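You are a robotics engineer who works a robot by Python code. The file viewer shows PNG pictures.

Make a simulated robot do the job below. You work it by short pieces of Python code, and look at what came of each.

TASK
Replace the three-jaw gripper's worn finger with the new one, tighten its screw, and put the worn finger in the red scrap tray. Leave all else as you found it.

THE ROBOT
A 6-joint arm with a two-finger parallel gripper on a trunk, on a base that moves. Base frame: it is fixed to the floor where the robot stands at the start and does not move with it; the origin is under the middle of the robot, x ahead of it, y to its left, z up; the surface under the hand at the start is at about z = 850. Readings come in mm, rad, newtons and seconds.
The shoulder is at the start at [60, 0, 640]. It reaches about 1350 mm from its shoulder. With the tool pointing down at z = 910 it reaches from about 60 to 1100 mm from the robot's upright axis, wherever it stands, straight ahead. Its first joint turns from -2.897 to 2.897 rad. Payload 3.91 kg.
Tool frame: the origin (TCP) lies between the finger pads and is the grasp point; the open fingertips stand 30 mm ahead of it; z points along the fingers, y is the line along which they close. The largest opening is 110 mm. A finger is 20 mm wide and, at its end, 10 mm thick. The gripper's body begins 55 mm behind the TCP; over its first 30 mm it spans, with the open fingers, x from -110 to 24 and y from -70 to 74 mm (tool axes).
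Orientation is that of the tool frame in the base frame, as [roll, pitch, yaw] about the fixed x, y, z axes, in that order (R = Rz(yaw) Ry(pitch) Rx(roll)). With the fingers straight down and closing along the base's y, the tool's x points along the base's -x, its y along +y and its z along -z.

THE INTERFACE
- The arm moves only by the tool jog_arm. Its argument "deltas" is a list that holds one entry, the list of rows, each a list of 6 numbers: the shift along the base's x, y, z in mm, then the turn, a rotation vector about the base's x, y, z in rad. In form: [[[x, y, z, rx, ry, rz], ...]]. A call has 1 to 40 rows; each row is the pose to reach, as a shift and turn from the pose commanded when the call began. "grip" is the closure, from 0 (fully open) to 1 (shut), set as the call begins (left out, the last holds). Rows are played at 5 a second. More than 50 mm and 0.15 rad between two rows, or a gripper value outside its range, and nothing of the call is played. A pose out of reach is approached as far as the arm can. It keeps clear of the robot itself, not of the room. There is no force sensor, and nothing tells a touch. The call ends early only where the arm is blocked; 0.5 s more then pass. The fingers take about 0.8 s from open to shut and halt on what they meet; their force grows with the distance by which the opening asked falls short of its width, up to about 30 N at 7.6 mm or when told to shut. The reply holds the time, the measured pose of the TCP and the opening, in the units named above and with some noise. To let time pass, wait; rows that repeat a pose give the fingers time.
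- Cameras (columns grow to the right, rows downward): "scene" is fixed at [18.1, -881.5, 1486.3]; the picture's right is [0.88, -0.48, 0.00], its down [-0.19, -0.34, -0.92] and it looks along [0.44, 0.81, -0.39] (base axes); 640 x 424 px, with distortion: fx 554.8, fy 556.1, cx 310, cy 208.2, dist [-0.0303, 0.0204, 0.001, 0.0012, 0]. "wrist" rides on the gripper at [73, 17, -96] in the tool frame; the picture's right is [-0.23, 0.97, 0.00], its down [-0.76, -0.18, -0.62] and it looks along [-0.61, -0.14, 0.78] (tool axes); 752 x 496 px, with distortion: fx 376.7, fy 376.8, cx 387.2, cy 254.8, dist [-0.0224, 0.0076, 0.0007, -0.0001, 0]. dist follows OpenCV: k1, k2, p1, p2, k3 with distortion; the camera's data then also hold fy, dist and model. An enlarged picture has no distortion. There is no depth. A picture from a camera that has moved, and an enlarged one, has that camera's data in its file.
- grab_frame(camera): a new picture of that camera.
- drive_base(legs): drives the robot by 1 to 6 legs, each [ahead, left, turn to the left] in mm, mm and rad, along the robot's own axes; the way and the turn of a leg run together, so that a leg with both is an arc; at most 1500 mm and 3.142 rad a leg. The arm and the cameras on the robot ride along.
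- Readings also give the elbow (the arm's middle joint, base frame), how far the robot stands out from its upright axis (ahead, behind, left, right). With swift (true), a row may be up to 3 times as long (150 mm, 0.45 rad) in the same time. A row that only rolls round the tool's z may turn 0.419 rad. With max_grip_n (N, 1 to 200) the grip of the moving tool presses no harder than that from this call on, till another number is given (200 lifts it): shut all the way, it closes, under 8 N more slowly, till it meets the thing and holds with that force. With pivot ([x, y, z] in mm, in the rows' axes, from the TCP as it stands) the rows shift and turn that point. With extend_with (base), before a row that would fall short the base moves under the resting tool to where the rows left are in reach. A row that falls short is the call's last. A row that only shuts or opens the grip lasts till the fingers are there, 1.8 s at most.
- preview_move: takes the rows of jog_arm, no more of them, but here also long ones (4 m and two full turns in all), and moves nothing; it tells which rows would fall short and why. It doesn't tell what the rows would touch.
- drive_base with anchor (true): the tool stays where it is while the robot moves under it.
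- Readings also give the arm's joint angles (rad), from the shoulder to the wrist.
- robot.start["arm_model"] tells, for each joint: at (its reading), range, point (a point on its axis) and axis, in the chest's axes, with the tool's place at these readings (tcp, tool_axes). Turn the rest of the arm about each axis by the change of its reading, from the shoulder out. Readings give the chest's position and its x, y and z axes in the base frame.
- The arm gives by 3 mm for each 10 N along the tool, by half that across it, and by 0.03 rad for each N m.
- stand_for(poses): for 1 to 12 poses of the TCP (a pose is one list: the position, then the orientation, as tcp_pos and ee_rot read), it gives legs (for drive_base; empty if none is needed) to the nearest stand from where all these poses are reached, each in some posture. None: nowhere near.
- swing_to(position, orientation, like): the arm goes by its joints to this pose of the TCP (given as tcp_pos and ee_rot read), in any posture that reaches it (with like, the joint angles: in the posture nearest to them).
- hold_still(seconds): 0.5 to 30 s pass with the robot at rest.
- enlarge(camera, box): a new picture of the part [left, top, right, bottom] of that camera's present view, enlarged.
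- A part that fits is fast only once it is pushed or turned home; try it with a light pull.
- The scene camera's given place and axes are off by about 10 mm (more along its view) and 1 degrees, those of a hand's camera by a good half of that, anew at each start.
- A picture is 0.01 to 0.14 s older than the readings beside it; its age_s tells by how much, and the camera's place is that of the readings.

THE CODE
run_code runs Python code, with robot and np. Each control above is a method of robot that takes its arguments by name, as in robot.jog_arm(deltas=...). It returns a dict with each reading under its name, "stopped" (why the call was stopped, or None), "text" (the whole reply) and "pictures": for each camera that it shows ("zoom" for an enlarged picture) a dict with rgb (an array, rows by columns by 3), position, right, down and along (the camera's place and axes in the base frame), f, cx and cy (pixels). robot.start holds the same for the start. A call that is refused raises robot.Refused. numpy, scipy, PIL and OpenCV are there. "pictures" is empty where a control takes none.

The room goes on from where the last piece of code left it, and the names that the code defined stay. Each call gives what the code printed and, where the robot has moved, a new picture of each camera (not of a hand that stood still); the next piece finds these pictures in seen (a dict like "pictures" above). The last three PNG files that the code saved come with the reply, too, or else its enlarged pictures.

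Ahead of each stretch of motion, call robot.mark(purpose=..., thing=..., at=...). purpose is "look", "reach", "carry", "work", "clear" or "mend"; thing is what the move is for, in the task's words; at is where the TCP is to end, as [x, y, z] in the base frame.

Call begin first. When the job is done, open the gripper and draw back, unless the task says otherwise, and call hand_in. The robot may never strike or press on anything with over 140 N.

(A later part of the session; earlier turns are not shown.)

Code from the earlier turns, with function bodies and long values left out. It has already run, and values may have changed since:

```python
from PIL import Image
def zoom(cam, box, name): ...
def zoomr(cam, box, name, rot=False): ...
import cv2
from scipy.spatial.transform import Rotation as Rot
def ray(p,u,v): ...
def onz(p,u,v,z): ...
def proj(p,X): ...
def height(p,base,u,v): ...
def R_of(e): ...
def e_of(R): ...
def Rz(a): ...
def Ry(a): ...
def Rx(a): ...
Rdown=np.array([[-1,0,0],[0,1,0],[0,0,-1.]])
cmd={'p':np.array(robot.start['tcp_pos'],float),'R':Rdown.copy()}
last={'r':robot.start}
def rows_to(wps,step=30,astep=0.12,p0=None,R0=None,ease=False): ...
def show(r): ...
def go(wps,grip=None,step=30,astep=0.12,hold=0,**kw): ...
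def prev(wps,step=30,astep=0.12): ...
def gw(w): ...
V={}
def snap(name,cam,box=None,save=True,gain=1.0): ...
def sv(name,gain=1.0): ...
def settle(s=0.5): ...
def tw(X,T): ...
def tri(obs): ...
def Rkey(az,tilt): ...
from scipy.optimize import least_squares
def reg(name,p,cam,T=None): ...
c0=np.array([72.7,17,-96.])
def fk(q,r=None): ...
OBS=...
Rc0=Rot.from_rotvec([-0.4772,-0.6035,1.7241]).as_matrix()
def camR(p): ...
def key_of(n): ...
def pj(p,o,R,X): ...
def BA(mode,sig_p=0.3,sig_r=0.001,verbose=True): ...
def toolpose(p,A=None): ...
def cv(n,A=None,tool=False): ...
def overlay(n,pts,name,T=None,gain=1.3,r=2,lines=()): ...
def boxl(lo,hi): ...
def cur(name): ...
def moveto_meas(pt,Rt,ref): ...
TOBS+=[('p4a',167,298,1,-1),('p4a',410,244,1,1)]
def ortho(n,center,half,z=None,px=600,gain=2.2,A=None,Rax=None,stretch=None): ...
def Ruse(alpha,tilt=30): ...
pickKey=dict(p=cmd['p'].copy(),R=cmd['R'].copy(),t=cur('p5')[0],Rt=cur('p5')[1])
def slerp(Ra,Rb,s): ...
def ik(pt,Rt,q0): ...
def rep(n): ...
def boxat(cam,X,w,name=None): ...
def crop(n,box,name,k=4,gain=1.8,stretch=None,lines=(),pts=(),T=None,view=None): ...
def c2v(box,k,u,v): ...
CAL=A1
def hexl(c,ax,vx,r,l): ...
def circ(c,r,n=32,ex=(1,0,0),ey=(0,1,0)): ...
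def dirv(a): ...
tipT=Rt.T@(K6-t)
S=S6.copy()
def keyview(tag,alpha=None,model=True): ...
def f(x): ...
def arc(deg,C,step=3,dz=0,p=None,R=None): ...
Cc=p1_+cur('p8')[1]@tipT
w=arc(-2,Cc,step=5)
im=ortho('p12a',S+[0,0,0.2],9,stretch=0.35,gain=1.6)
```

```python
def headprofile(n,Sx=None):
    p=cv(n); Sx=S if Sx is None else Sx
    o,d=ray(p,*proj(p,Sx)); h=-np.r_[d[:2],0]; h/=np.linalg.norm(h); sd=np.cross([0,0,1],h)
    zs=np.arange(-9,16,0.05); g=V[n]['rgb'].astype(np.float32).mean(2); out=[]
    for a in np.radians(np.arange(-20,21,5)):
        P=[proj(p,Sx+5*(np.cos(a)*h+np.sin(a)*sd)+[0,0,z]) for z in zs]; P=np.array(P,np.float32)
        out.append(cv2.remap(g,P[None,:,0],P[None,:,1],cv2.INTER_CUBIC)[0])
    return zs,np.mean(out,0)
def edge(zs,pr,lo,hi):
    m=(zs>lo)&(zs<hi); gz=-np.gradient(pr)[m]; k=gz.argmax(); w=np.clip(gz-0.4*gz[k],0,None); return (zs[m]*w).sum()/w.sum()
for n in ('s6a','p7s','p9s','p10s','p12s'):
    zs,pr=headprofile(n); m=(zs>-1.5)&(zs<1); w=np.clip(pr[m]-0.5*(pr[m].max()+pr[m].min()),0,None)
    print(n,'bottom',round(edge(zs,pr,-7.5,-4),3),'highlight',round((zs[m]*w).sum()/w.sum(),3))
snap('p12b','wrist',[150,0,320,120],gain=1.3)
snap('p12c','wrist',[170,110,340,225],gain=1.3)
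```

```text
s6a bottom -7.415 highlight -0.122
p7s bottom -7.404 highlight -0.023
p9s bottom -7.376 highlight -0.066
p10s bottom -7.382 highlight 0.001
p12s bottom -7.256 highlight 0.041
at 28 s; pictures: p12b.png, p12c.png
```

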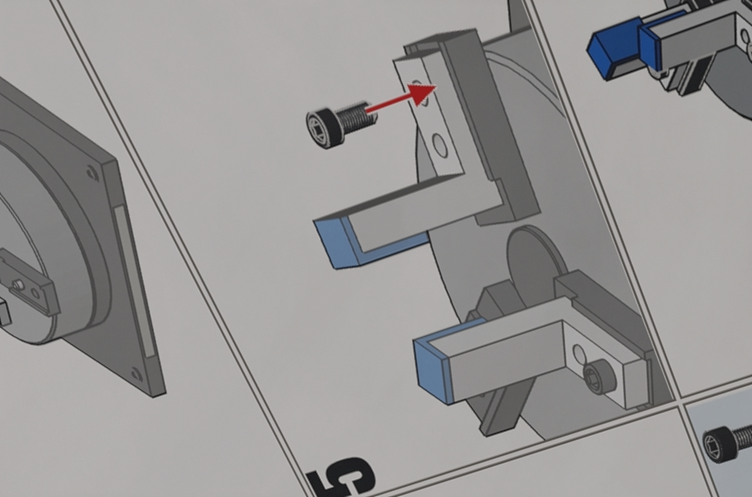

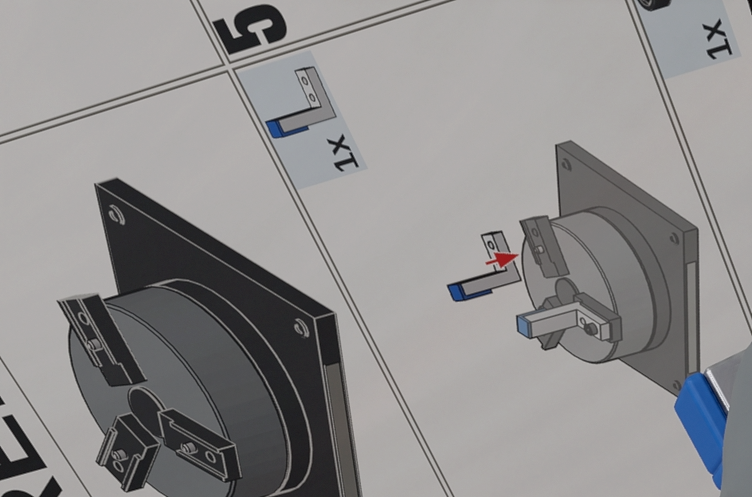

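```python
def grid(lo,hi,s=8):
    ax=[np.linspace(a,b,max(2,int(np.ceil((b-a)/s))+1)) for a,b in zip(lo,hi)]
    return np.array(np.meshgrid(*ax)).reshape(3,-1).T
def handpts(w,extra=None):
    P={'body':np.vstack([grid((-24,-70,-125),(24,74,-55)),grid((-45,-45,-240),(45,45,-125),15)]),
       'brkt':np.vstack([grid((-125,-30,-150),(-60,70,-58),10),grid((-65,-40,-125),(-24,0,-80),10)]),
       'cam':grid((50,-5,-125),(95,40,-85),10),
       'fing':np.vstack([grid((-10,s*(w/2) if s>0 else -w/2-t_,z0),(10,w/2+t_ if s>0 else -w/2,z1),4) for s in(1,-1) for t_,z0,z1 in((10,5,30),(15,-55,5))])}
    if extra is not None: P['held']=extra
    return P
FD=dirv(-4.4); FC=S[:2]+49.0*FD[:2]   # fixture centre
def sd_box(P,c,az,half):
    q=np.abs((P-c)@Rz(az))-half; return np.linalg.norm(np.maximum(q,0),axis=1)+np.minimum(q.max(1),0)
ENV={}
for k,a in (('worn',175.6),('f2',55.6),('f3',-64.4)):
    ENV['up_'+k]=(np.r_[FC+19.5*dirv(a)[:2],958],a,np.array([7.5,8,29]))
    ENV['foot_'+k]=(np.r_[FC+42.5*dirv(a)[:2],929],a,np.array([15.5,8,10]))
ENV['body']=(np.r_[FC,885],0,np.array([56,56,35]))
ENV['table']=(np.array([700,130,800]),-4.4,np.array([310,420,50.5]))
ENV['newf']=(np.array([468.5,273.6,880]),-12.6,np.array([7.5,8,29]))
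ENV['tray']=(np.array([680,360,866]),-4.4,np.array([56,75,16]))
def sd_board(P):
    Q=(P-[668,0,850])@Rz(-4.4); n=np.array([-np.sin(np.radians(62)),0,np.cos(np.radians(62))]); u=np.array([n[2],0,-n[0]])
    q=np.stack([np.abs(Q@n)-5,np.abs(Q[:,1]+15)-215,np.abs(Q@u-155)-155],1); return np.linalg.norm(np.maximum(q,0),axis=1)+np.minimum(q.max(1),0)
def check(wps,w,extra=None,step=30,astep=0.12,skip=(),thr=25):
    rows,_,_=rows_to(wps,step,astep); H=handpts(w,extra); best={}; q=last['r']['joint angles']; Q=[]
    for i,rw in enumerate(rows):
        p=cmd['p']+rw[:3]+np.array([-1,1,1.5]); R=Rot.from_rotvec(rw[3:]).as_matrix()@cmd['R']
        q=ik(p,R,q); Q.append(q)
        for hn,P in H.items():
            W=p+P@R.T
            for en,e in list(ENV.items())+[('board',None)]:
                if en in skip: continue
                d=(sd_board(W) if e is None else sd_box(W,*e)).min()
                if d<best.get((hn,en),(1e9,))[0]: best[(hn,en)]=(round(float(d),1),i)
    print(len(rows),'rows',{k:v for k,v in best.items() if v[0]<thr}); Q=np.array(Q); print('qmin',Q.min(0),'qmax',Q.max(0),'end',Q[-1],'max dq',np.abs(np.diff(Q,axis=0)).max(0) if len(Q)>1 else '')
def jmid(qa,qb,s): return fk(np.array(qa)*(1-s)+np.array(qb)*s,last['r'])[1]
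keypts=np.array([tipT+(np.array([tipT[0],0,24.4])-tipT)*s for s in np.linspace(0,1,6)]+[[x,0,24.4] for x in np.linspace(-47,45,10)])
qa=last['r']['joint angles']; qb=[-0.822,-0.105,0,2.068,-0.525,0.909,2.751]
pk,Rk_=pickKey['p'],pickKey['R']
wps=[(cmd['p']+[-8,0,25],cmd['R'],15),([455,160,1045],jmid(qa,qb,0.3)),([470,260,1030],jmid(qa,qb,0.65)),([500,350,960],jmid(qa,qb,0.95)),(pk+[0,0,25],Rk_,25),(pk+[0,0,5],Rk_,10)]
check(wps,5,keypts,astep=0.14); prev(wps,astep=0.14);
```

```text
29 rows {('brkt', 'newf'): (24.2, 28), ('fing', 'table'): (10.5, 28), ('held', 'table'): (21.5, 28)}
qmin [-0.82 -0.58  0.    1.99 -0.95  0.71 -0.42] qmax [-0.47 -0.1   0.    2.31 -0.5   1.04  2.74] end [-0.82 -0.1   0.    2.06 -0.52  0.92  2.74] max dq [0.04 0.03 0.   0.02 0.02 0.04 0.15]
29 every row is in reach
at 28 s; pictures: scene, wrist
```

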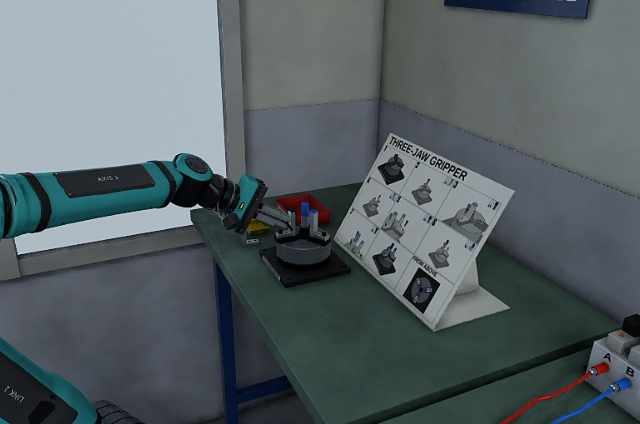

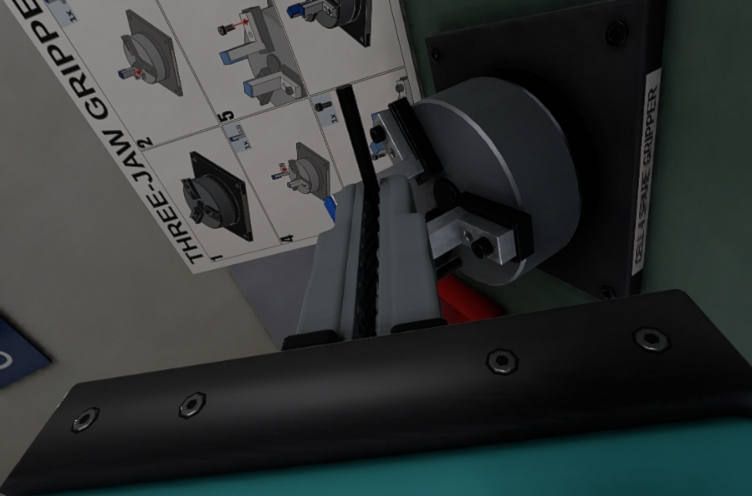

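```python
robot.mark(purpose="carry",thing="hex key back to its rest",at=[float(x) for x in pk])
r=go(wps+[(pk+[0,0,1.5],Rk_,3.5),(pk-[0,0,0.2],Rk_,2)],astep=0.14,hold=3)
snap('p13','wrist',save=False); rep('p13')
snap('p13a','wrist',[310,140,460,240],gain=2.0)
snap('p13b','wrist',[380,215,505,298],gain=2.0)
snap('s13a','scene',[220,200,290,245],gain=1.4)
```

```text
t 34.8 tcp [509.8 363.8 887.4] err [-0.86  0.34  0.89] rot err(mrad) [-5.18 -4.16  6.98] w 4.3 q [-0.824, -0.103, 0.0, 2.066, -0.531, 0.909, 2.752] stopped None
p13 pose [509.29 365.95 889.  ] -cmd [-1.37  2.49  2.49] rot [-5.27 -4.96  7.62]
at 35 s; pictures: scene, wrist, p13a.png, p13b.png, s13a.png
```

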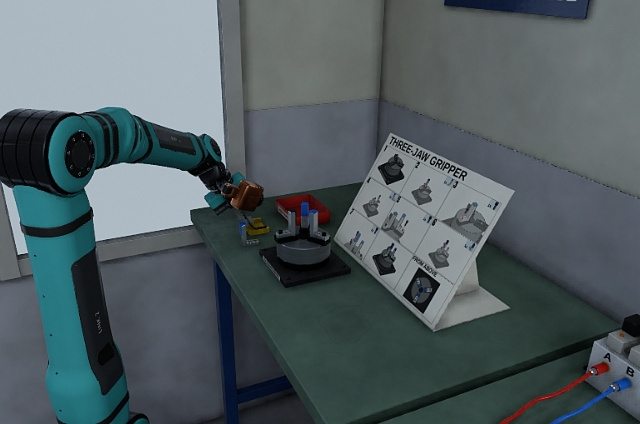

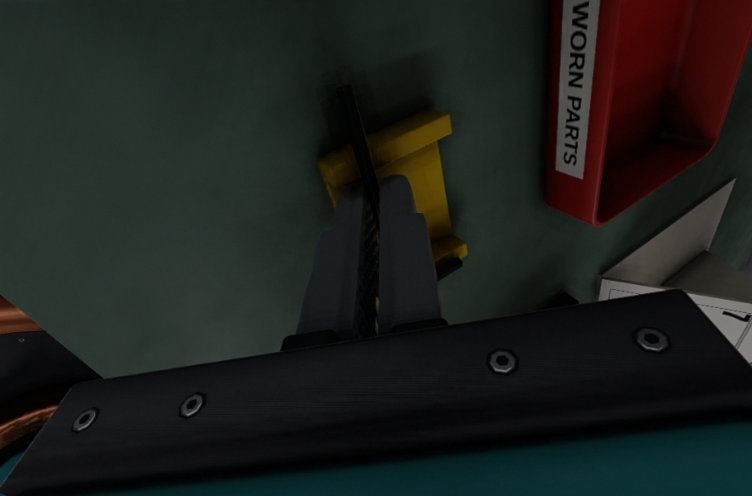

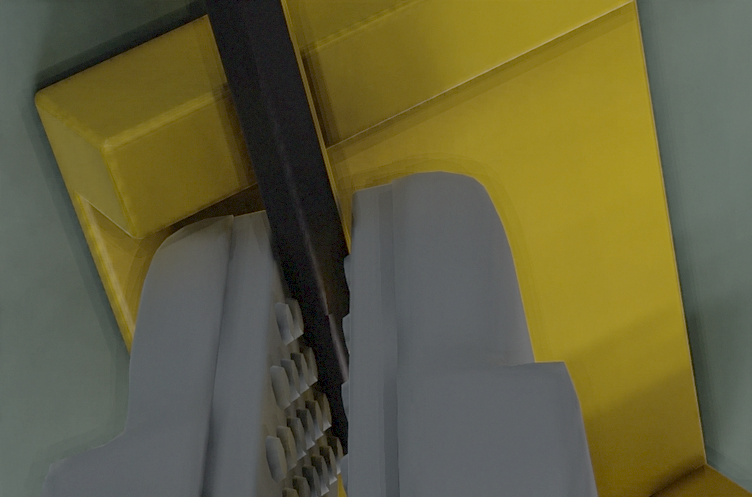

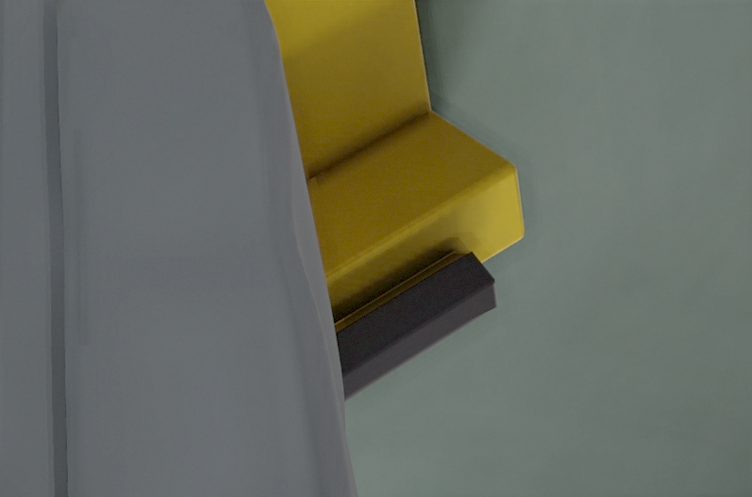

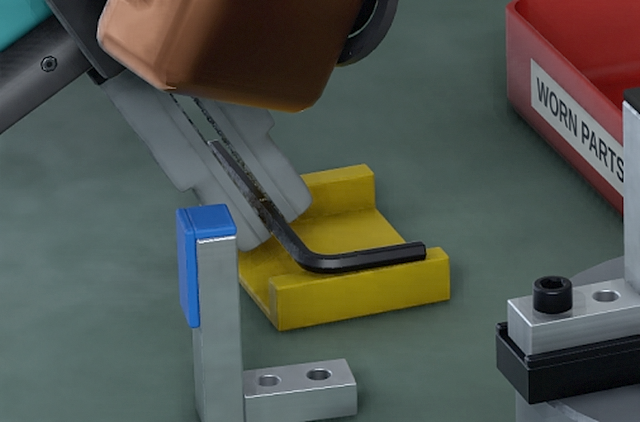

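```python
def onx(n,u,v,x):
    o,d=ray(cv(n,tool=True),u,v); return o+d*(x-o[0])/d[0]
for n,pts in (('p5a',[(567,362),(533,362),(398,372),(352,194),(480,182),(595,490),(130,430),(48,467)]),('p4a',[(685,447),(626,450),(480,455),(410,244),(565,235)]),('p3c',[(104,383),(207,335),(417,71),(300,100)]),('g3',[(170,69),(240,62),(302,136),(358,139),(405,180),(450,232),(580,360)])):
    print(n,V[n]['w'])
    for u,v in pts:
        X=onx(n,u,v,9.8); print('  ',X, 'thick',round(abs(X[1])-V[n]['w']/2,1))
# finger geometry from the free-standing new finger
zf=859.9
for n,(u,v) in dict(h1=(369,206),h2=(494,233),e1=(586,184),e2=(552,311),u1=(311,123),u2=(314,262)).items(): print(n,onz(cv('p2a'),u,v,zf))
b=onz(cv('p2a'),311,123,zf); print(height(cv('p2a'),b,314,322))
```

```text
p5a 4.4
   [ 9.8  16.81  0.52] thick 14.6
   [ 9.8  14.71  1.29] thick 12.5
   [9.8  6.06 3.29] thick 3.9
   [ 9.8   2.93 29.34] thick 0.7
   [ 9.8  12.64 26.86] thick 10.4
   [  9.8   17.2  -13.16] thick 15.0
   [  9.8  -11.9    2.83] thick 9.7
   [  9.8 -17.2   0.4] thick 15.0
p4a 13.8
   [ 9.8  21.69  0.52] thick 14.8
   [ 9.8  18.71  1.35] thick 11.8
   [ 9.8 11.1  3.7] thick 4.2
   [ 9.8   7.93 29.68] thick 1.0
   [ 9.8  17.49 26.47] thick 10.6
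p3c 39.8
   [  9.8  -35.12   0.69] thick 15.2
   [  9.8  -29.7    3.44] thick 9.8
   [  9.8  -21.04  29.65] thick 1.1
   [  9.8  -28.88  29.13] thick 9.0
g3 109.9
   [ 9.8  56.08 29.51] thick 1.1
   [ 9.8  65.49 26.91] thick 10.5
   [ 9.8  64.84  3.21] thick 9.9
   [ 9.8  70.18 -0.06] thick 15.2
   [  9.8   70.68 -10.47] thick 15.7
   [  9.8   69.99 -21.17] thick 15.0
   [  9.8   70.04 -41.61] thick 15.1
h1 [482.45 269.96 859.9 ]
h2 [496.2  266.94 859.9 ]
e1 [506.38 272.81 859.9 ]
e2 [502.95 257.48 859.9 ]
u1 [476.56 279.21 859.9 ]
u2 [476.23 263.34 859.9 ]
[475.83 279.21 907.65]
at 35 s; pictures: none, as the robot has not moved
```

```python
robot.mark(purpose="clear",thing="hex key",at=[float(x) for x in cmd['p']-25*cmd['R'][:,2]])
r=go([(cmd['p'],cmd['R'])],grip=gw(12),hold=1)
TILT=Rz(-4.4)@Ry(-2.5)@Rz(4.4)
def Rs(yaw,T=None): return (TILT if T is None else T)@Rz(yaw)@Rdown
YA,YB=-147,183
off=np.array([-1.0,1.0,1.0])
R1=Rs(YA)
ph=S+[0,0,10]-30*R1[:,2]-off
p0=cmd['p'].copy();R0=cmd['R'].copy()
wps=[(p0-10*R0[:,2],R0,5),(p0-30*R0[:,2]+[0,0,5],R0,15),([485,310,975],slerp(R0,R1,0.3)),([483,190,1010],slerp(R0,R1,0.85)),(ph+[-8,12,15],R1),(ph,R1,8)]
check(wps,15,astep=0.14); prev(wps,astep=0.14);
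```

```text
t 35.6 tcp [509.8 363.8 887. ] err [-0.86  0.34  0.49] rot err(mrad) [-4.74  0.85 -3.04] w 12.3 q [-0.826, -0.099, 0.0, 2.066, -0.529, 0.916, 2.759] stopped None
17 rows {('fing', 'up_worn'): (3.4, 16), ('fing', 'foot_worn'): (15.9, 16), ('fing', 'table'): (7.1, 0)}
qmin [-0.84 -0.25  0.    1.93 -0.52  0.92  2.74] qmax [-0.28 -0.1   0.    2.06 -0.01  1.41  2.9 ] end [-0.28 -0.24  0.    1.97 -0.01  1.38  2.85] max dq [0.07 0.02 0.   0.03 0.06 0.07 0.02]
17 every row is in reach
at 36 s; pictures: scene, wrist
```

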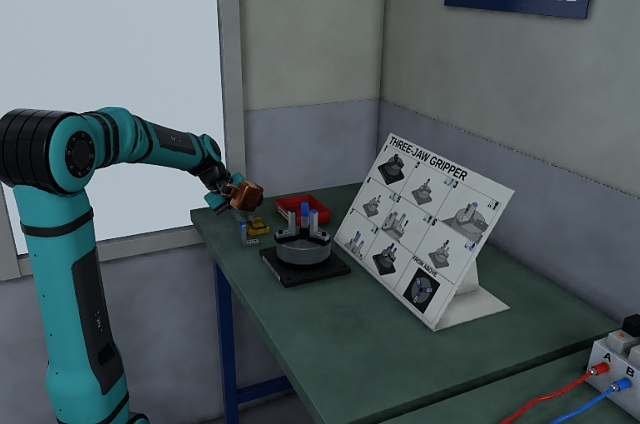

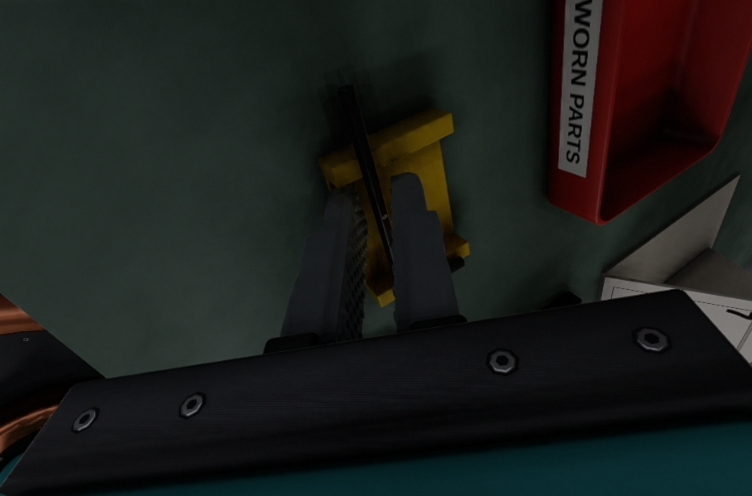

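```python
robot.mark(purpose="reach",thing="worn finger's screw",at=[float(x) for x in ph-[0,0,15]])
r=go(wps[:2],astep=0.14) if 0 else go(wps,astep=0.14,hold=3,grip=gw(15.5))
snap('p14','wrist',save=False); rep('p14')
snap('p14a','wrist',boxat('wrist',S+[0,0,3],150),gain=2.0)
snap('p14s','scene',boxat('scene',S+[0,0,16],70),gain=1.5)
```

```text
t 40.2 tcp [499.5 126.2 984.6] err [-0.66  0.13  0.79] rot err(mrad) [ 0.46  4.66 -1.32] w 15.5 q [-0.288, -0.248, 0.0, 1.967, -0.014, 1.382, 2.859] stopped None
p14 pose [499.45 125.93 982.64] -cmd [-0.7  -0.15 -1.17] rot [ 0.78  2.13 -1.72]
at 40 s; pictures: scene, wrist, p14a.png, p14s.png
```

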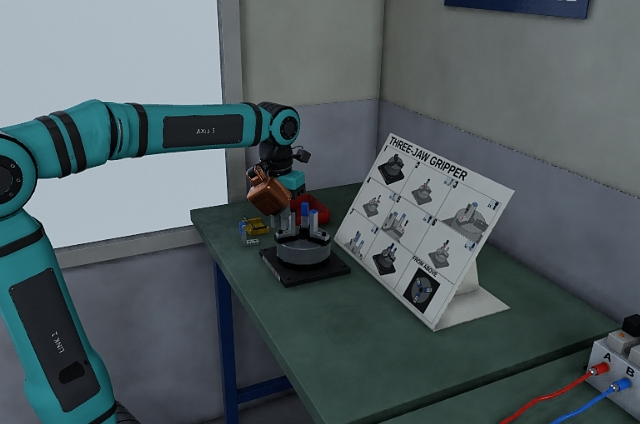

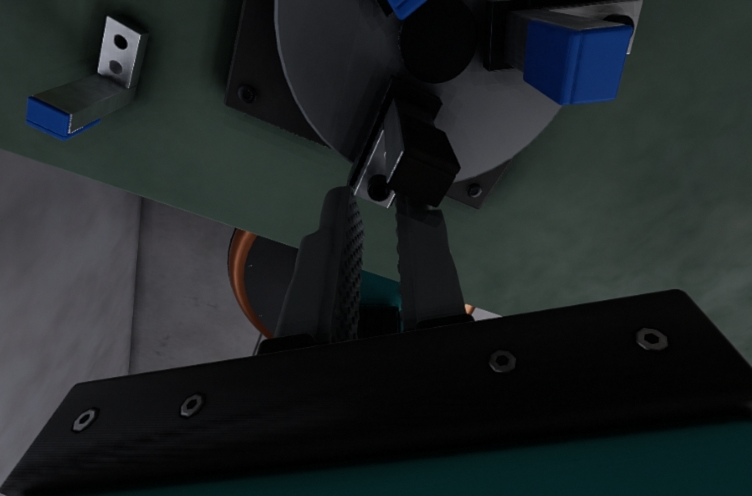

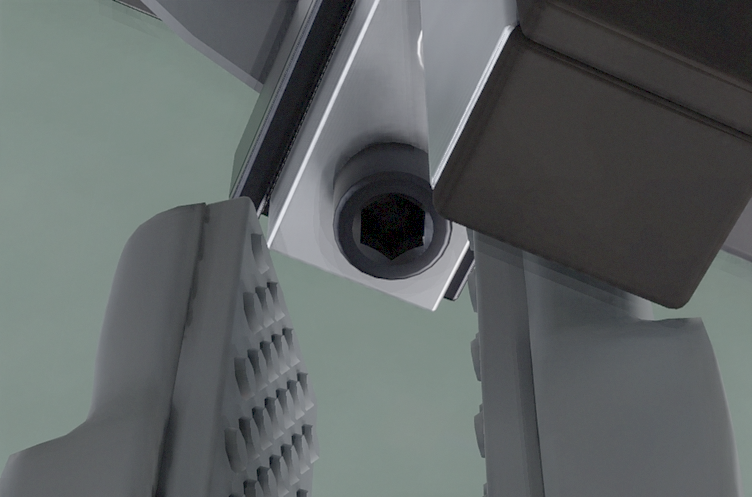

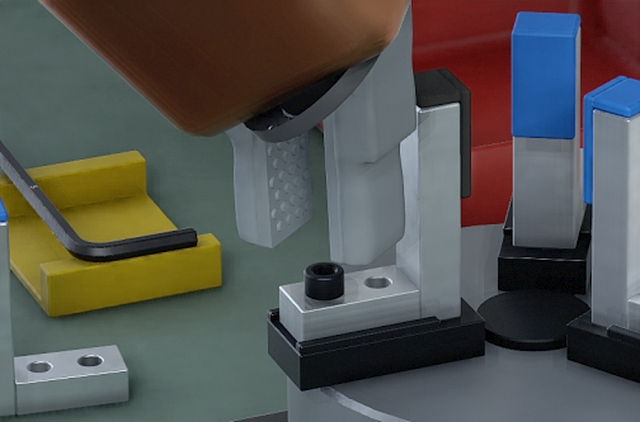

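```python
snap('p14b','wrist',[15,10,202,133],gain=2.0)
snap('p14c','wrist',[200,50,325,133],gain=2.2)
snap('p14d','wrist',[420,140,545,223],gain=2.2)
```

```text
at 40 s; pictures: p14b.png, p14c.png, p14d.png
```

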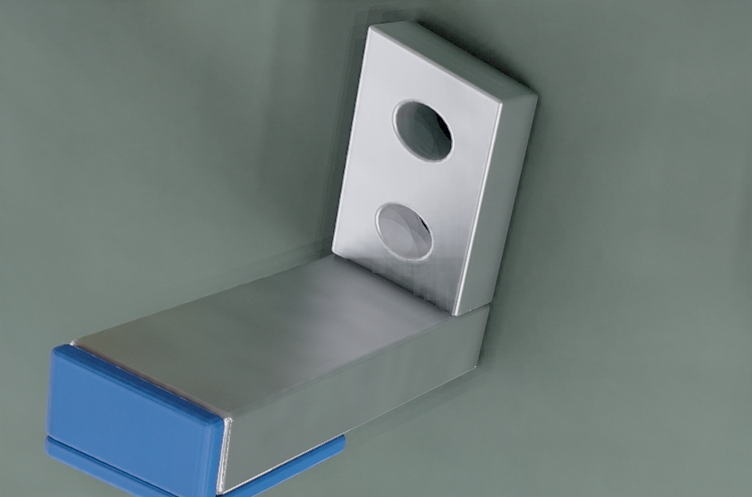

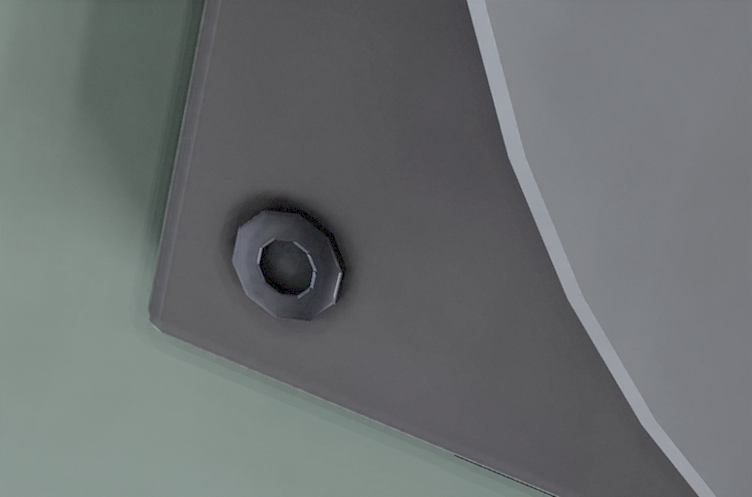

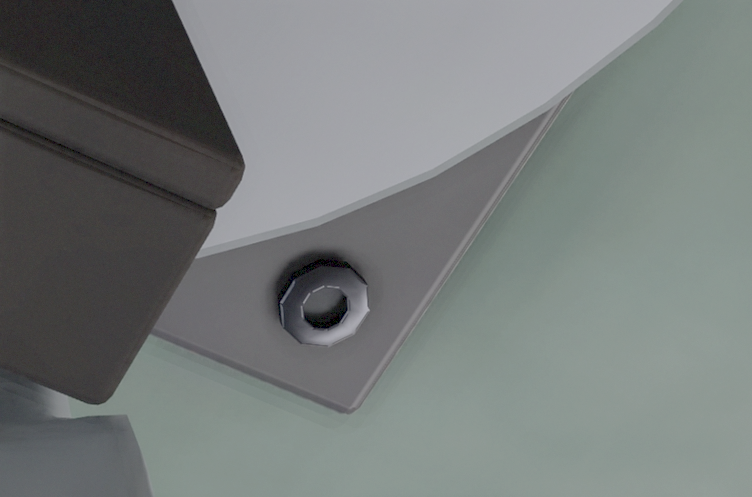

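```python
crop('p14s',[220,140,420,310],'o1.png',k=4,gain=1.4)
crop('p14a',[230,130,500,330],'o2.png',k=3,gain=2.2)
crop('s3a',[150,60,330,200],'o3.png',k=4,gain=1.4);
```

```text
at 40 s; pictures: o1.png, o2.png, o3.png
```

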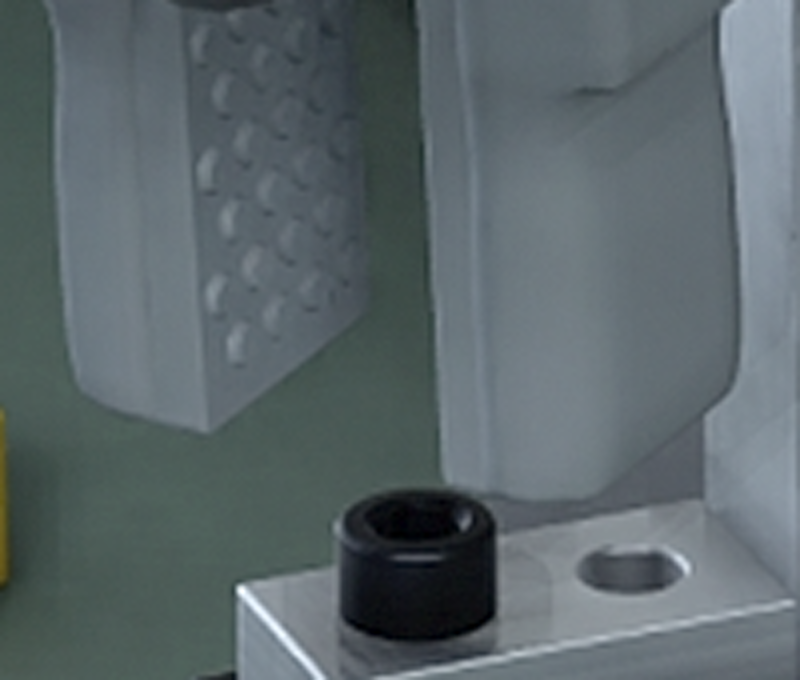

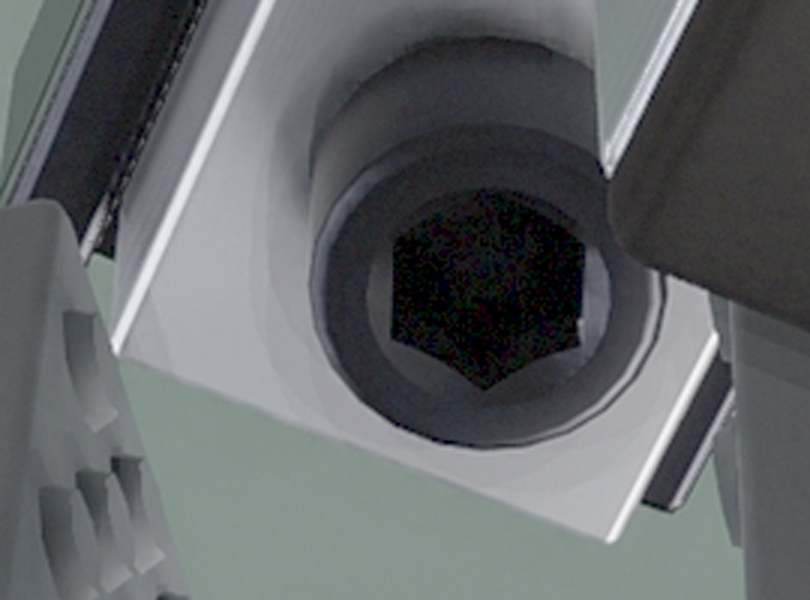

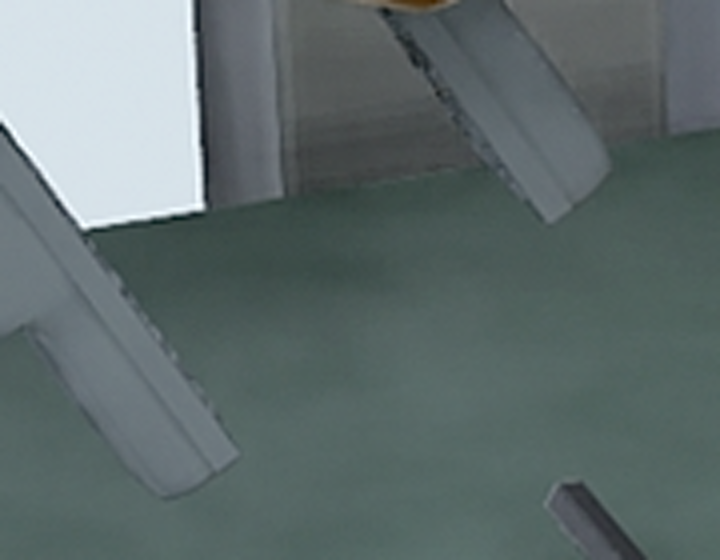

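```python
OBS['H1']+=[('p14b',404,232)]; OBS['H2']+=[('p14b',422,130)]
OBS['NF1']+=[('p14b',501,102)]; OBS['NF2']+=[('p14b',370,27)]
OBS['PS1']+=[('p14c',287,267)]; OBS['PS3']+=[('p14d',325,308)]
b=[230,130]
OBS['WF1']+=[('p14a',*c2v(b,3,117,352))]; OBS['WF2']+=[('p14a',*c2v(b,3,611,540))]
OBS['SCR2']=[('p14a',*c2v(b,3,487,293)),('p14s',*c2v([220,140],4,416.5,518))]
TOBS+=[('p14a',250,197,1,-1)]
SOBS=[('p14s',*c2v([220,140],4,207,431),-1,-1,'p14'),('p14s',*c2v([220,140],4,367,311),1,-1,'p14'),('p14s',*c2v([220,140],4,443,484),-1,1,'p14'),
      ('s3a',*c2v([150,60],4,239,456),-1,-1,'p3'),('s3a',*c2v([150,60],4,551,222),-1,1,'p3')]
LEVEL=[['PS1','PS2','PS3'],['H1','H2','NF1','NF2'],['PIN','WF1','WF2'],['Y1','Y2','Y3','Y4','Y5','Y6','Y7']]
def pose0(p):
    Rt=camR(p)@Rc0.T; t=p['position']-Rt@c0
    return 0.5*(t+p['tcp']), slerp(Rt,p['Rt'],0.5)
def BA2(sig_p=0.6,sig_r=0.0015,verbose=True):
    names=list(OBS); keys=sorted(({key_of(o[0]) for n in names for o in OBS[n]}|{key_of(s[5]) for s in SOBS})-{'scene'})
    X0=np.array([tri([(cv(a),u,v) for a,u,v in OBS[n]])[0] for n in names]); nk=len(keys)
    vs={o[0] for n in names for o in OBS[n]}|{s[5] for s in SOBS}|{s[0] for s in SOBS}
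    P0={a:(pose0(V[a]) if V[a]['cam']=='wrist' else (V[a]['position'],camR(V[a]))) for a in vs}
    KI={a:keys.index(key_of(a)) for a in vs if V[a]['cam']=='wrist'}
    def unpack(x): return x[:3],x[3:6],x[6:9],x[9:12],x[12:15],x[15:15+6*nk].reshape(-1,6),x[15+6*nk:].reshape(-1,3)
    def res(x,det=False):
        dc,dr,sc,sr,fg,dv,X=unpack(x); out=[];D=[]
        Rc=Rot.from_rotvec(dr).as_matrix()@Rc0; Rsr=Rot.from_rotvec(sr).as_matrix(); Rv=Rot.from_rotvec(dv[:,3:]).as_matrix()
        TP={a:(P0[a][0]+dv[k,:3],Rv[k]@P0[a][1]) for a,k in KI.items()}
        CP={a:((TP[a][0]+TP[a][1]@(c0+dc),TP[a][1]@Rc) if a in TP else (P0[a][0]+sc,Rsr@P0[a][1])) for a in vs}
        for i,n in enumerate(names):
            for a,u,v in OBS[n]:
                e=pj(V[a],*CP[a],X[i])-(u,v); s=0.7 if V[a]['cam']=='scene' else 1.5
                out+=list(e/s); D.append((n,a,e))
        for a,u,v,sx,sy in TOBS:
            P=np.array([sx*(10+fg[0]),sy*(V[a]['w']/2+fg[1]),30+fg[2]])
            e=pj(V[a],c0+dc,Rc,P)-(u,v); out+=list(e/2.5); D.append(('T',a,e))
        for a,u,v,sx,sy,b in SOBS:
            P=TP[b][0]+TP[b][1]@np.array([sx*(10+fg[0]),sy*(V[b]['w']/2+fg[1]),30+fg[2]])
            e=pj(V[a],*CP[a],P)-(u,v); out+=list(e/0.7); D.append(('S',a,e))
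        for g in LEVEL:
            z=np.array([X[names.index(n)][2] for n in g]); out+=list((z-z.mean())/0.2)
        out+=[(np.linalg.norm(X[names.index('H1')]-X[names.index('H2')])-14)/0.1]
        out+=list(dc/4)+list(dr/0.008)+list(sc/10)+list(sr/0.015)+list((fg-[-0.2,1,-0.2])/np.array([0.3,0.5,0.25]))
        out+=list((dv/np.array([sig_p]*3+[sig_r]*3)).ravel())
        return D if det else np.array(out)
    x0=np.r_[CAL['dc'],CAL['dr'],CAL['sc'],CAL['sr'],CAL['fg'],np.zeros(6*nk),X0.ravel()]
    s=least_squares(res,x0,x_scale='jac',loss='soft_l1',f_scale=2.0,max_nfev=30)
    dc,dr,sc,sr,fg,dv,X=unpack(s.x); sd=np.sqrt(np.diag(np.linalg.inv(s.jac.T@s.jac)))
    print('cost',s.cost,'dc',dc,'+-',sd[:3],'dr',dr*1000,'sc',sc,'sr',sr*1000,'fg',fg)
    if verbose:
        for k,d in zip(keys,dv): print(np.array(k),d[:3],d[3:]*1000)
        print({n:np.round(Xi,2).tolist() for n,Xi in zip(names,X)})
        for d in res(s.x,True):
            if np.abs(d[2]).max()>(2.5 if V[d[1]]['cam']=='wrist' else 1.3): print(d)
    return dict(dc=dc,dr=dr,sc=sc,sr=sr,fg=fg,X=dict(zip(names,X)),dv=dict(zip(keys,dv)),mode='avg')
B=BA2()
def toolpose(p,A=None):
    A=A or CAL
    t,Rt=pose0(p); k=tuple(np.round(p['position'],1))
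    if A.get('mode')=='avg' and k in A['dv']:
        d=A['dv'][k]; t=t+d[:3]; Rt=Rot.from_rotvec(d[3:]).as_matrix()@Rt
    return t,Rt
CAL=B
for n in ['p1','p2','p3','p4','p5','p6','p14']: rep(n)
t,Rt=cur('p14'); S2=CAL['X']['SCR2']; print(S2,'in tool',Rt.T@(S2-t))
```

```text
cost 48.48709039165265 dc [ 0.09  2.13 -1.5 ] +- [0.39 0.28 0.4 ] dr [-8.12 -1.94 -3.67] sc [-5.78 -5.59 -6.13] sr [-3.5  -3.46 -4.42] fg [-0.3   0.94 -0.23]
[ 378.4  237.1 1036.8] [-0.25 -0.03 -0.16] [ 0.37  0.08 -0.21]
[ 453.8  474.5 1017.3] [-0.6  -0.29  0.33] [-0.89  0.71 -1.07]
[471.  441.5 994.9] [ 0.24  0.05 -0.72] [ 0.21 -0.53  0.71]
[ 474.3  371.2 1096.9] [ 0.73  0.27 -0.25] [ 0.43 -0.27  0.04]
[ 480.9  187.7 1140.4] [ 0.66 -0.19 -0.  ] [-0.2  -0.42  0.07]
[481.8 440.5 979. ] [-0.3  -0.29  0.79] [-0.15  0.02  0.31]
[ 565.7  151.4 1081.4] [-0.35  0.53  0.07] [ 0.57  0.28 -0.09]
{'Y1': [505.77, 315.11, 863.41], 'Y2': [557.23, 311.2, 863.74], 'Y3': [506.36, 322.6, 863.66], 'Y4': [557.57, 318.65, 863.52], 'Y5': [511.58, 385.67, 863.49], 'Y6': [562.98, 381.62, 863.47], 'Y7': [562.17, 374.0, 863.41], 'H1': [483.46, 270.15, 859.69], 'H2': [497.17, 267.22, 859.62], 'NF1': [504.02, 257.65, 859.64], 'NF2': [507.4, 272.82, 859.56], 'PS1': [494.23, 200.32, 865.09], 'PS2': [629.82, 189.24, 865.1], 'PS3': [482.74, 54.56, 865.06], 'SCR': [500.65, 126.36, 945.23], 'PIN': [514.8, 125.26, 939.18], 'WF1': [492.54, 134.76, 939.0], 'WF2': [491.4, 119.35, 939.1], 'KT': [523.46, 407.83, 866.77], 'TL': [627.9, 403.37, 876.54], 'TL2': [628.82, 402.6, 859.11], 'Y8': [510.33, 379.06, 864.88], 'Y9': [511.32, 385.71, 850.16], 'Y10': [561.73, 382.41, 851.49], 'TL3': [623.13, 322.3, 876.14], 'TL4': [626.94, 318.75, 856.1], 'BD': [855.75, 184.3, 857.92], 'K5': [519.94, 360.54, 869.35], 'KS6': [500.41, 125.73, 958.47],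 'SCR2': [500.82, 126.51, 945.5]}
('Y2', 'z3', array([-0.54,  1.94]))
('Y6', 's5a', array([-0.89,  1.69]))
('T', 'p14a', array([-2.62, -0.49]))
p1 pose [ 535.62  136.03 1044.64] -cmd [ 0.62  1.03 -0.36] rot [-2.61 -0.63  2.82]
p2 pose [ 498.94  297.5  1003.06] -cmd [-1.06  2.5   3.06] rot [ 2.28 -0.56  3.14]
p3 pose [482.48 399.72 925.01] -cmd [-1.52  1.72  1.01] rot [ 1.12 -0.73  1.69]
p4 pose [497.94 366.08 903.22] -cmd [-2.88  1.74  1.43] rot [ 1.35 -2.5   3.52]
p5 pose [508.42 363.89 888.46] -cmd [-2.24  0.43  1.75] rot [-0.27  1.53  3.34]
p6 pose [ 452.61  146.85 1004.03] -cmd [-1.12  0.9   1.85] rot [ 2.47  0.6  -0.95]
p14 pose [499.12 126.59 983.69] -cmd [-1.03  0.52 -0.12] rot [ 1.18  3.67 -1.61]
[500.82 126.51 945.5 ] in tool [ 0.15  0.09 38.23]
at 40 s; pictures: none, as the robot has not moved
```

```python
S=CAL['X']['SCR'].copy(); S[:2]=0.5*(S[:2]+S2[:2]); FC=S[:2]+49.0*FD[:2]
pg=cmd['p']+cmd['R']@np.array([0.15,0.09,13.2])
r=go([(pg,cmd['R'],3.5)],hold=2)
snap('p15','wrist',save=False); rep('p15')
snap('p15a','wrist',boxat('wrist',S,125),gain=2.0)
snap('p15s','scene',boxat('scene',S+[0,0,16],70),gain=1.5)
yaw=YA
def spin_rows(deg,dz=0,step=23.5,p=None,R=None):
    """rows that roll about the tool's z; deg>0 anticlockwise seen from above; dz along -tool z"""
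    p=cmd['p'] if p is None else p; R=cmd['R'] if R is None else R
    n=int(np.ceil(abs(deg)/step)); up=-R[:,2]; out=[]
    for i in range(1,n+1):
        out.append((p+up*dz*i/n, Rot.from_rotvec(up*np.radians(deg*i/n)).as_matrix()@R))
    return out
def play(poses,grip=None,hold=0,**kw):
    rows=[]; prevv=np.zeros(3)
    for p,R in list(poses)+[poses[-1]]*hold:
        v=Rot.from_matrix(R@cmd['R'].T).as_rotvec(); a=np.linalg.norm(v)
        if a>1e-6:
            alt=v-2*np.pi*v/a
            if np.linalg.norm(alt-prevv)<np.linalg.norm(v-prevv): v=alt
        prevv=v; rows.append([float(x) for x in np.r_[p-cmd['p'],v]])
    a=dict(deltas=[rows],**kw)
    if grip is not None: a['grip']=float(grip)
    r=robot.jog_arm(**a); cmd['p'],cmd['R']=poses[-1][0].copy(),poses[-1][1].copy(); last['r']=r; show(r)
    if r['stopped']: print(r['text'])
    return r
```

```text
t 41.5 tcp [498.2 127.4 972.8] err [-2.7   1.36  2.17] rot err(mrad) [ 0.46  4.66 -1.32] w 15.5 q [-0.288, -0.246, 0.0, 1.988, -0.014, 1.361, 2.857] stopped None
p15 pose [498.17 127.01 972.56] -cmd [-2.73  0.97  1.92] rot [ 0.32  4.58 -1.1 ]
at 42 s; pictures: scene, wrist, p15a.png, p15s.png
```

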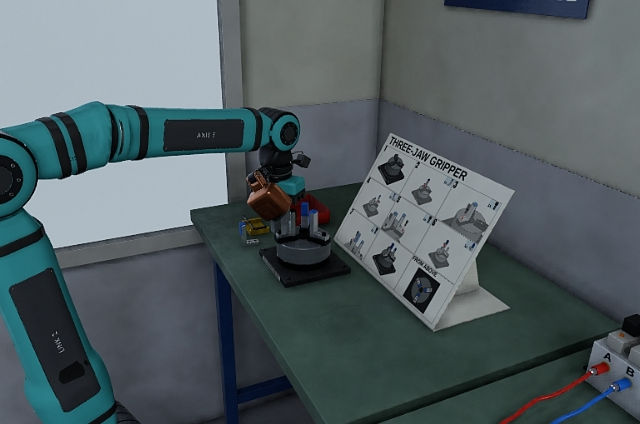

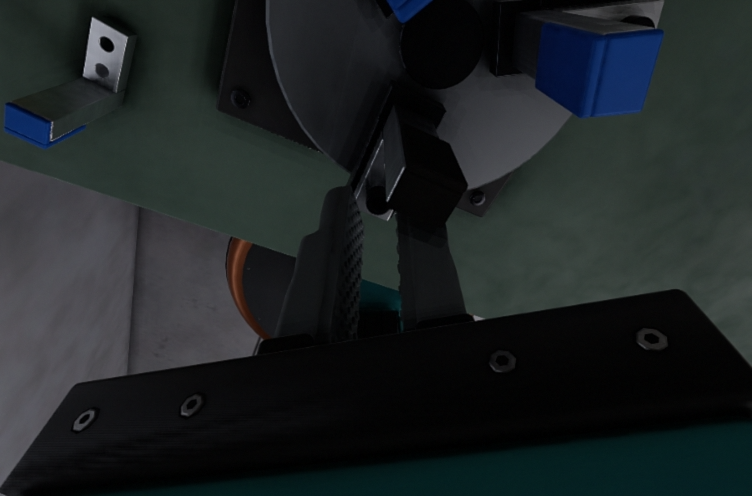

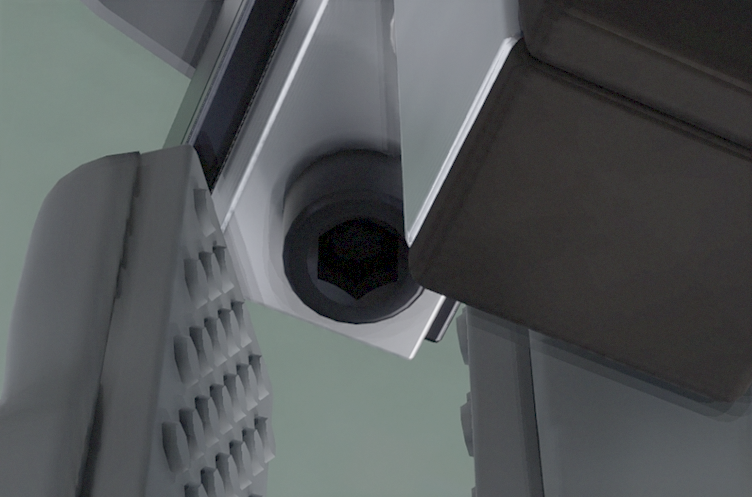

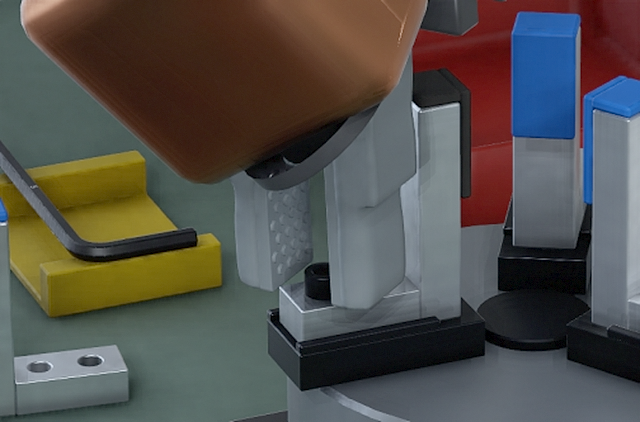

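```python
def locate(tag,wobs=(),sobs=(),prior=0.7,verbose=True):
    """wobs: (view,u,v,Xworld); sobs: (view,u,v,Ptool)"""
    t0,R0=pose0(V[tag])
    def f(x):
        t=t0+x[:3];R=Rot.from_rotvec(x[3:]).as_matrix()@R0; e=[]
        for n,u,v,X in wobs: e+=list((proj(cv(n,tool=True),R.T@(np.array(X)-t))-(u,v))/1.5)
        for n,u,v,P in sobs: e+=list((proj(cv(n),t+R@np.array(P))-(u,v))/0.7)
        return np.r_[e,x[:3]/prior,x[3:]/0.0015]
    s=least_squares(f,np.zeros(6),x_scale=[1,1,1,.002,.002,.002])
    CAL['dv'][tuple(np.round(V[tag]['position'],1))]=s.x
    if verbose: print('res',s.fun[:-6]); rep(tag)
    return cur(tag)
def ftip(sx,sy,w): fg=CAL['fg']; return [sx*(10+fg[0]),sy*(w/2+fg[1]),30+fg[2]]
crop('p15s',[220,180,420,350],'o1.png',k=4,gain=1.4)
t,Rt=locate('p15',[('p15a',357,261,S2),('p15a',413,357,CAL['X']['WF2'])],[('p15s',274,291,ftip(-1,-1,15.5))])
print(Rt.T@(S2-t))
```

```text
res [ 0.43 -0.27 -1.72  1.4  -3.03 -1.02]
p15 pose [499.15 126.25 972.35] -cmd [-1.75  0.22  1.72] rot [ 0.19  4.56 -1.38]
[ 0.71  0.05 26.9 ]
at 42 s; pictures: o1.png
```

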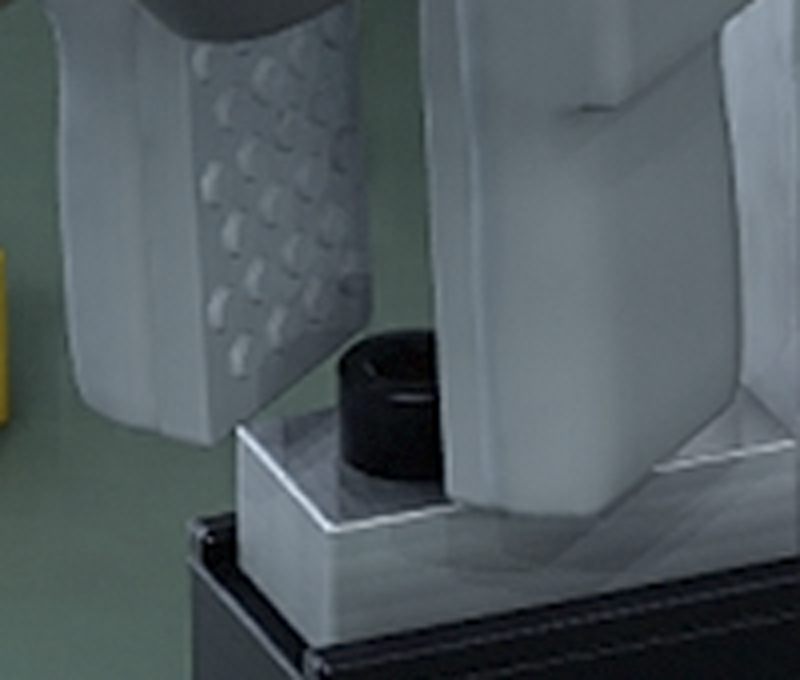

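```python
t,Rt=locate('p15',[('p15a',357,261,S2),('p15a',413,357,CAL['X']['WF2'])],[('p15s',272.6,290.6,ftip(-1,-1,15.5)),('p15s',*c2v([220,180],4,372,323),ftip(1,-1,15.5))])
h=Rt.T@(S2-t); print(h)
pg=cmd['p']+cmd['R']@np.array([h[0]*0.8,h[1]*0.8,h[2]-25.3])
robot.mark(purpose="work",thing="unscrew the worn finger's screw",at=[float(x) for x in pg])
r=play([(pg,cmd['R'].copy())],hold=1)
r=play([(pg,cmd['R'].copy())],grip=1.0,hold=1)
r=play(spin_rows(100,dz=0.28,step=8.4),hold=2); yaw+=100
snap('p16','wrist',save=False); rep('p16')
snap('p16a','wrist',boxat('wrist',S,125),gain=2.0)
snap('p16s','scene',boxat('scene',S+[0,0,16],70),gain=1.5)
```

```text
res [ 0.62 -0.49 -1.48  1.26 -1.66  0.86 -0.43 -1.66]
p15 pose [499.02 126.23 972.14] -cmd [-1.88  0.19  1.51] rot [ 0.    4.92 -1.56]
[ 0.84  0.1  26.7 ]
t 42.1 tcp [500.4 127.4 971.3] err [-1.17  1.07  2.04] rot err(mrad) [ 0.46  4.66 -1.32] w 15.5 q [-0.288, -0.244, 0.0, 1.988, -0.014, 1.36, 2.857] stopped None
t 42.9 tcp [500.2 127.5 970.9] err [-1.37  1.17  1.64] rot err(mrad) [ 0.66 -1.17 -1.42] w 8.7 q [-0.29, -0.246, 0.0, 1.991, -0.017, 1.354, 2.861] stopped None
t 46.0 tcp [500.1 127.5 971.2] err [-1.46  1.17  1.66] rot err(mrad) [-1.15  4.33  0.06] w 8.7 q [-0.288, -0.244, 0.0, 1.988, -0.016, 1.36, 1.11] stopped None
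p16 pose [499.52 127.62 971.16] -cmd [-2.04  1.29  1.61] rot [-0.59  4.74  0.31]
at 46 s; pictures: scene, wrist, p16a.png, p16s.png
```

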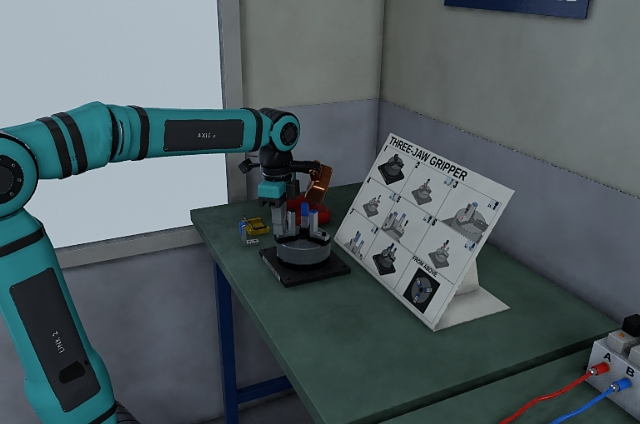

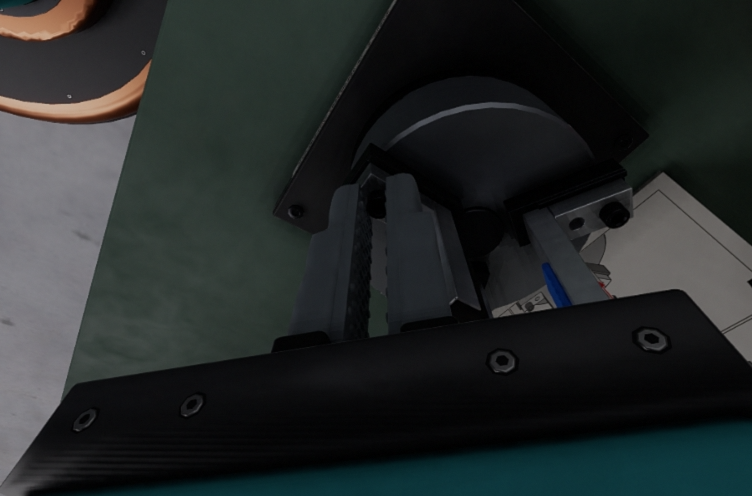

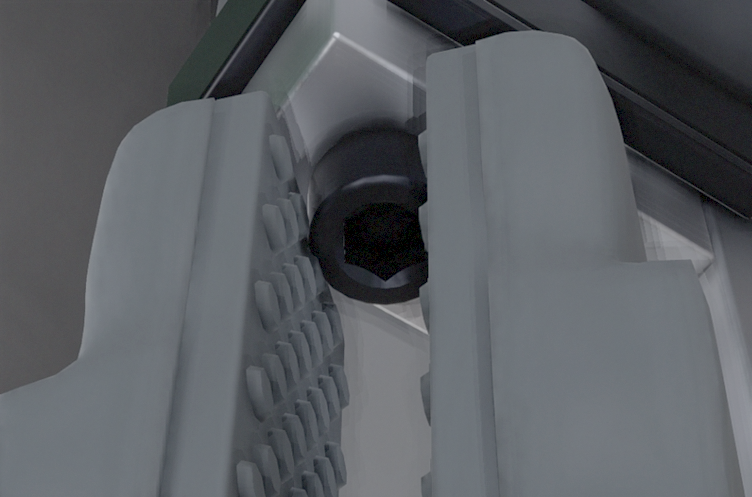

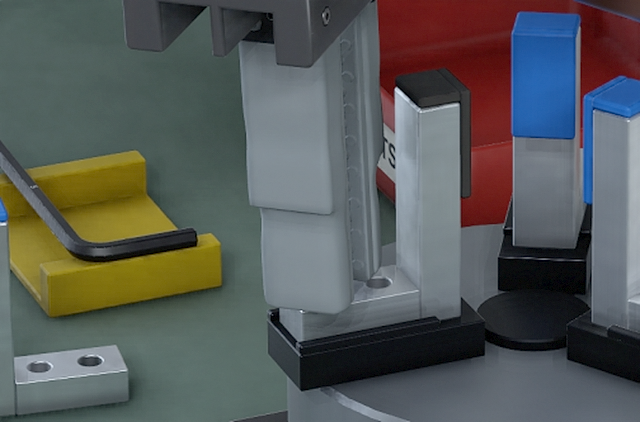

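```python
try:
    r=play(spin_rows(230,dz=0.64),hold=2)
except robot.Refused as e:
    print('refused',e)
    r=play(spin_rows(230,dz=0),hold=2)
yaw+=230
snap('p17','wrist',save=False); rep('p17')
snap('p17a','wrist',boxat('wrist',S,125),gain=2.0)
snap('p17s','scene',boxat('scene',S+[0,0,16],70),gain=1.5)
```

```text
t 48.9 tcp [500.3 127.4 971.6] err [-1.23  1.06  1.42] rot err(mrad) [1.73 5.38 7.6 ] w 8.6 q [-0.288, -0.244, 0.0, 1.988, -0.014, 1.36, -2.911] stopped None
p17 pose [499.58 127.51 971.95] -cmd [-1.96  1.17  1.77] rot [0.8  5.17 8.27]
at 49 s; pictures: scene, wrist, p17a.png, p17s.png
```

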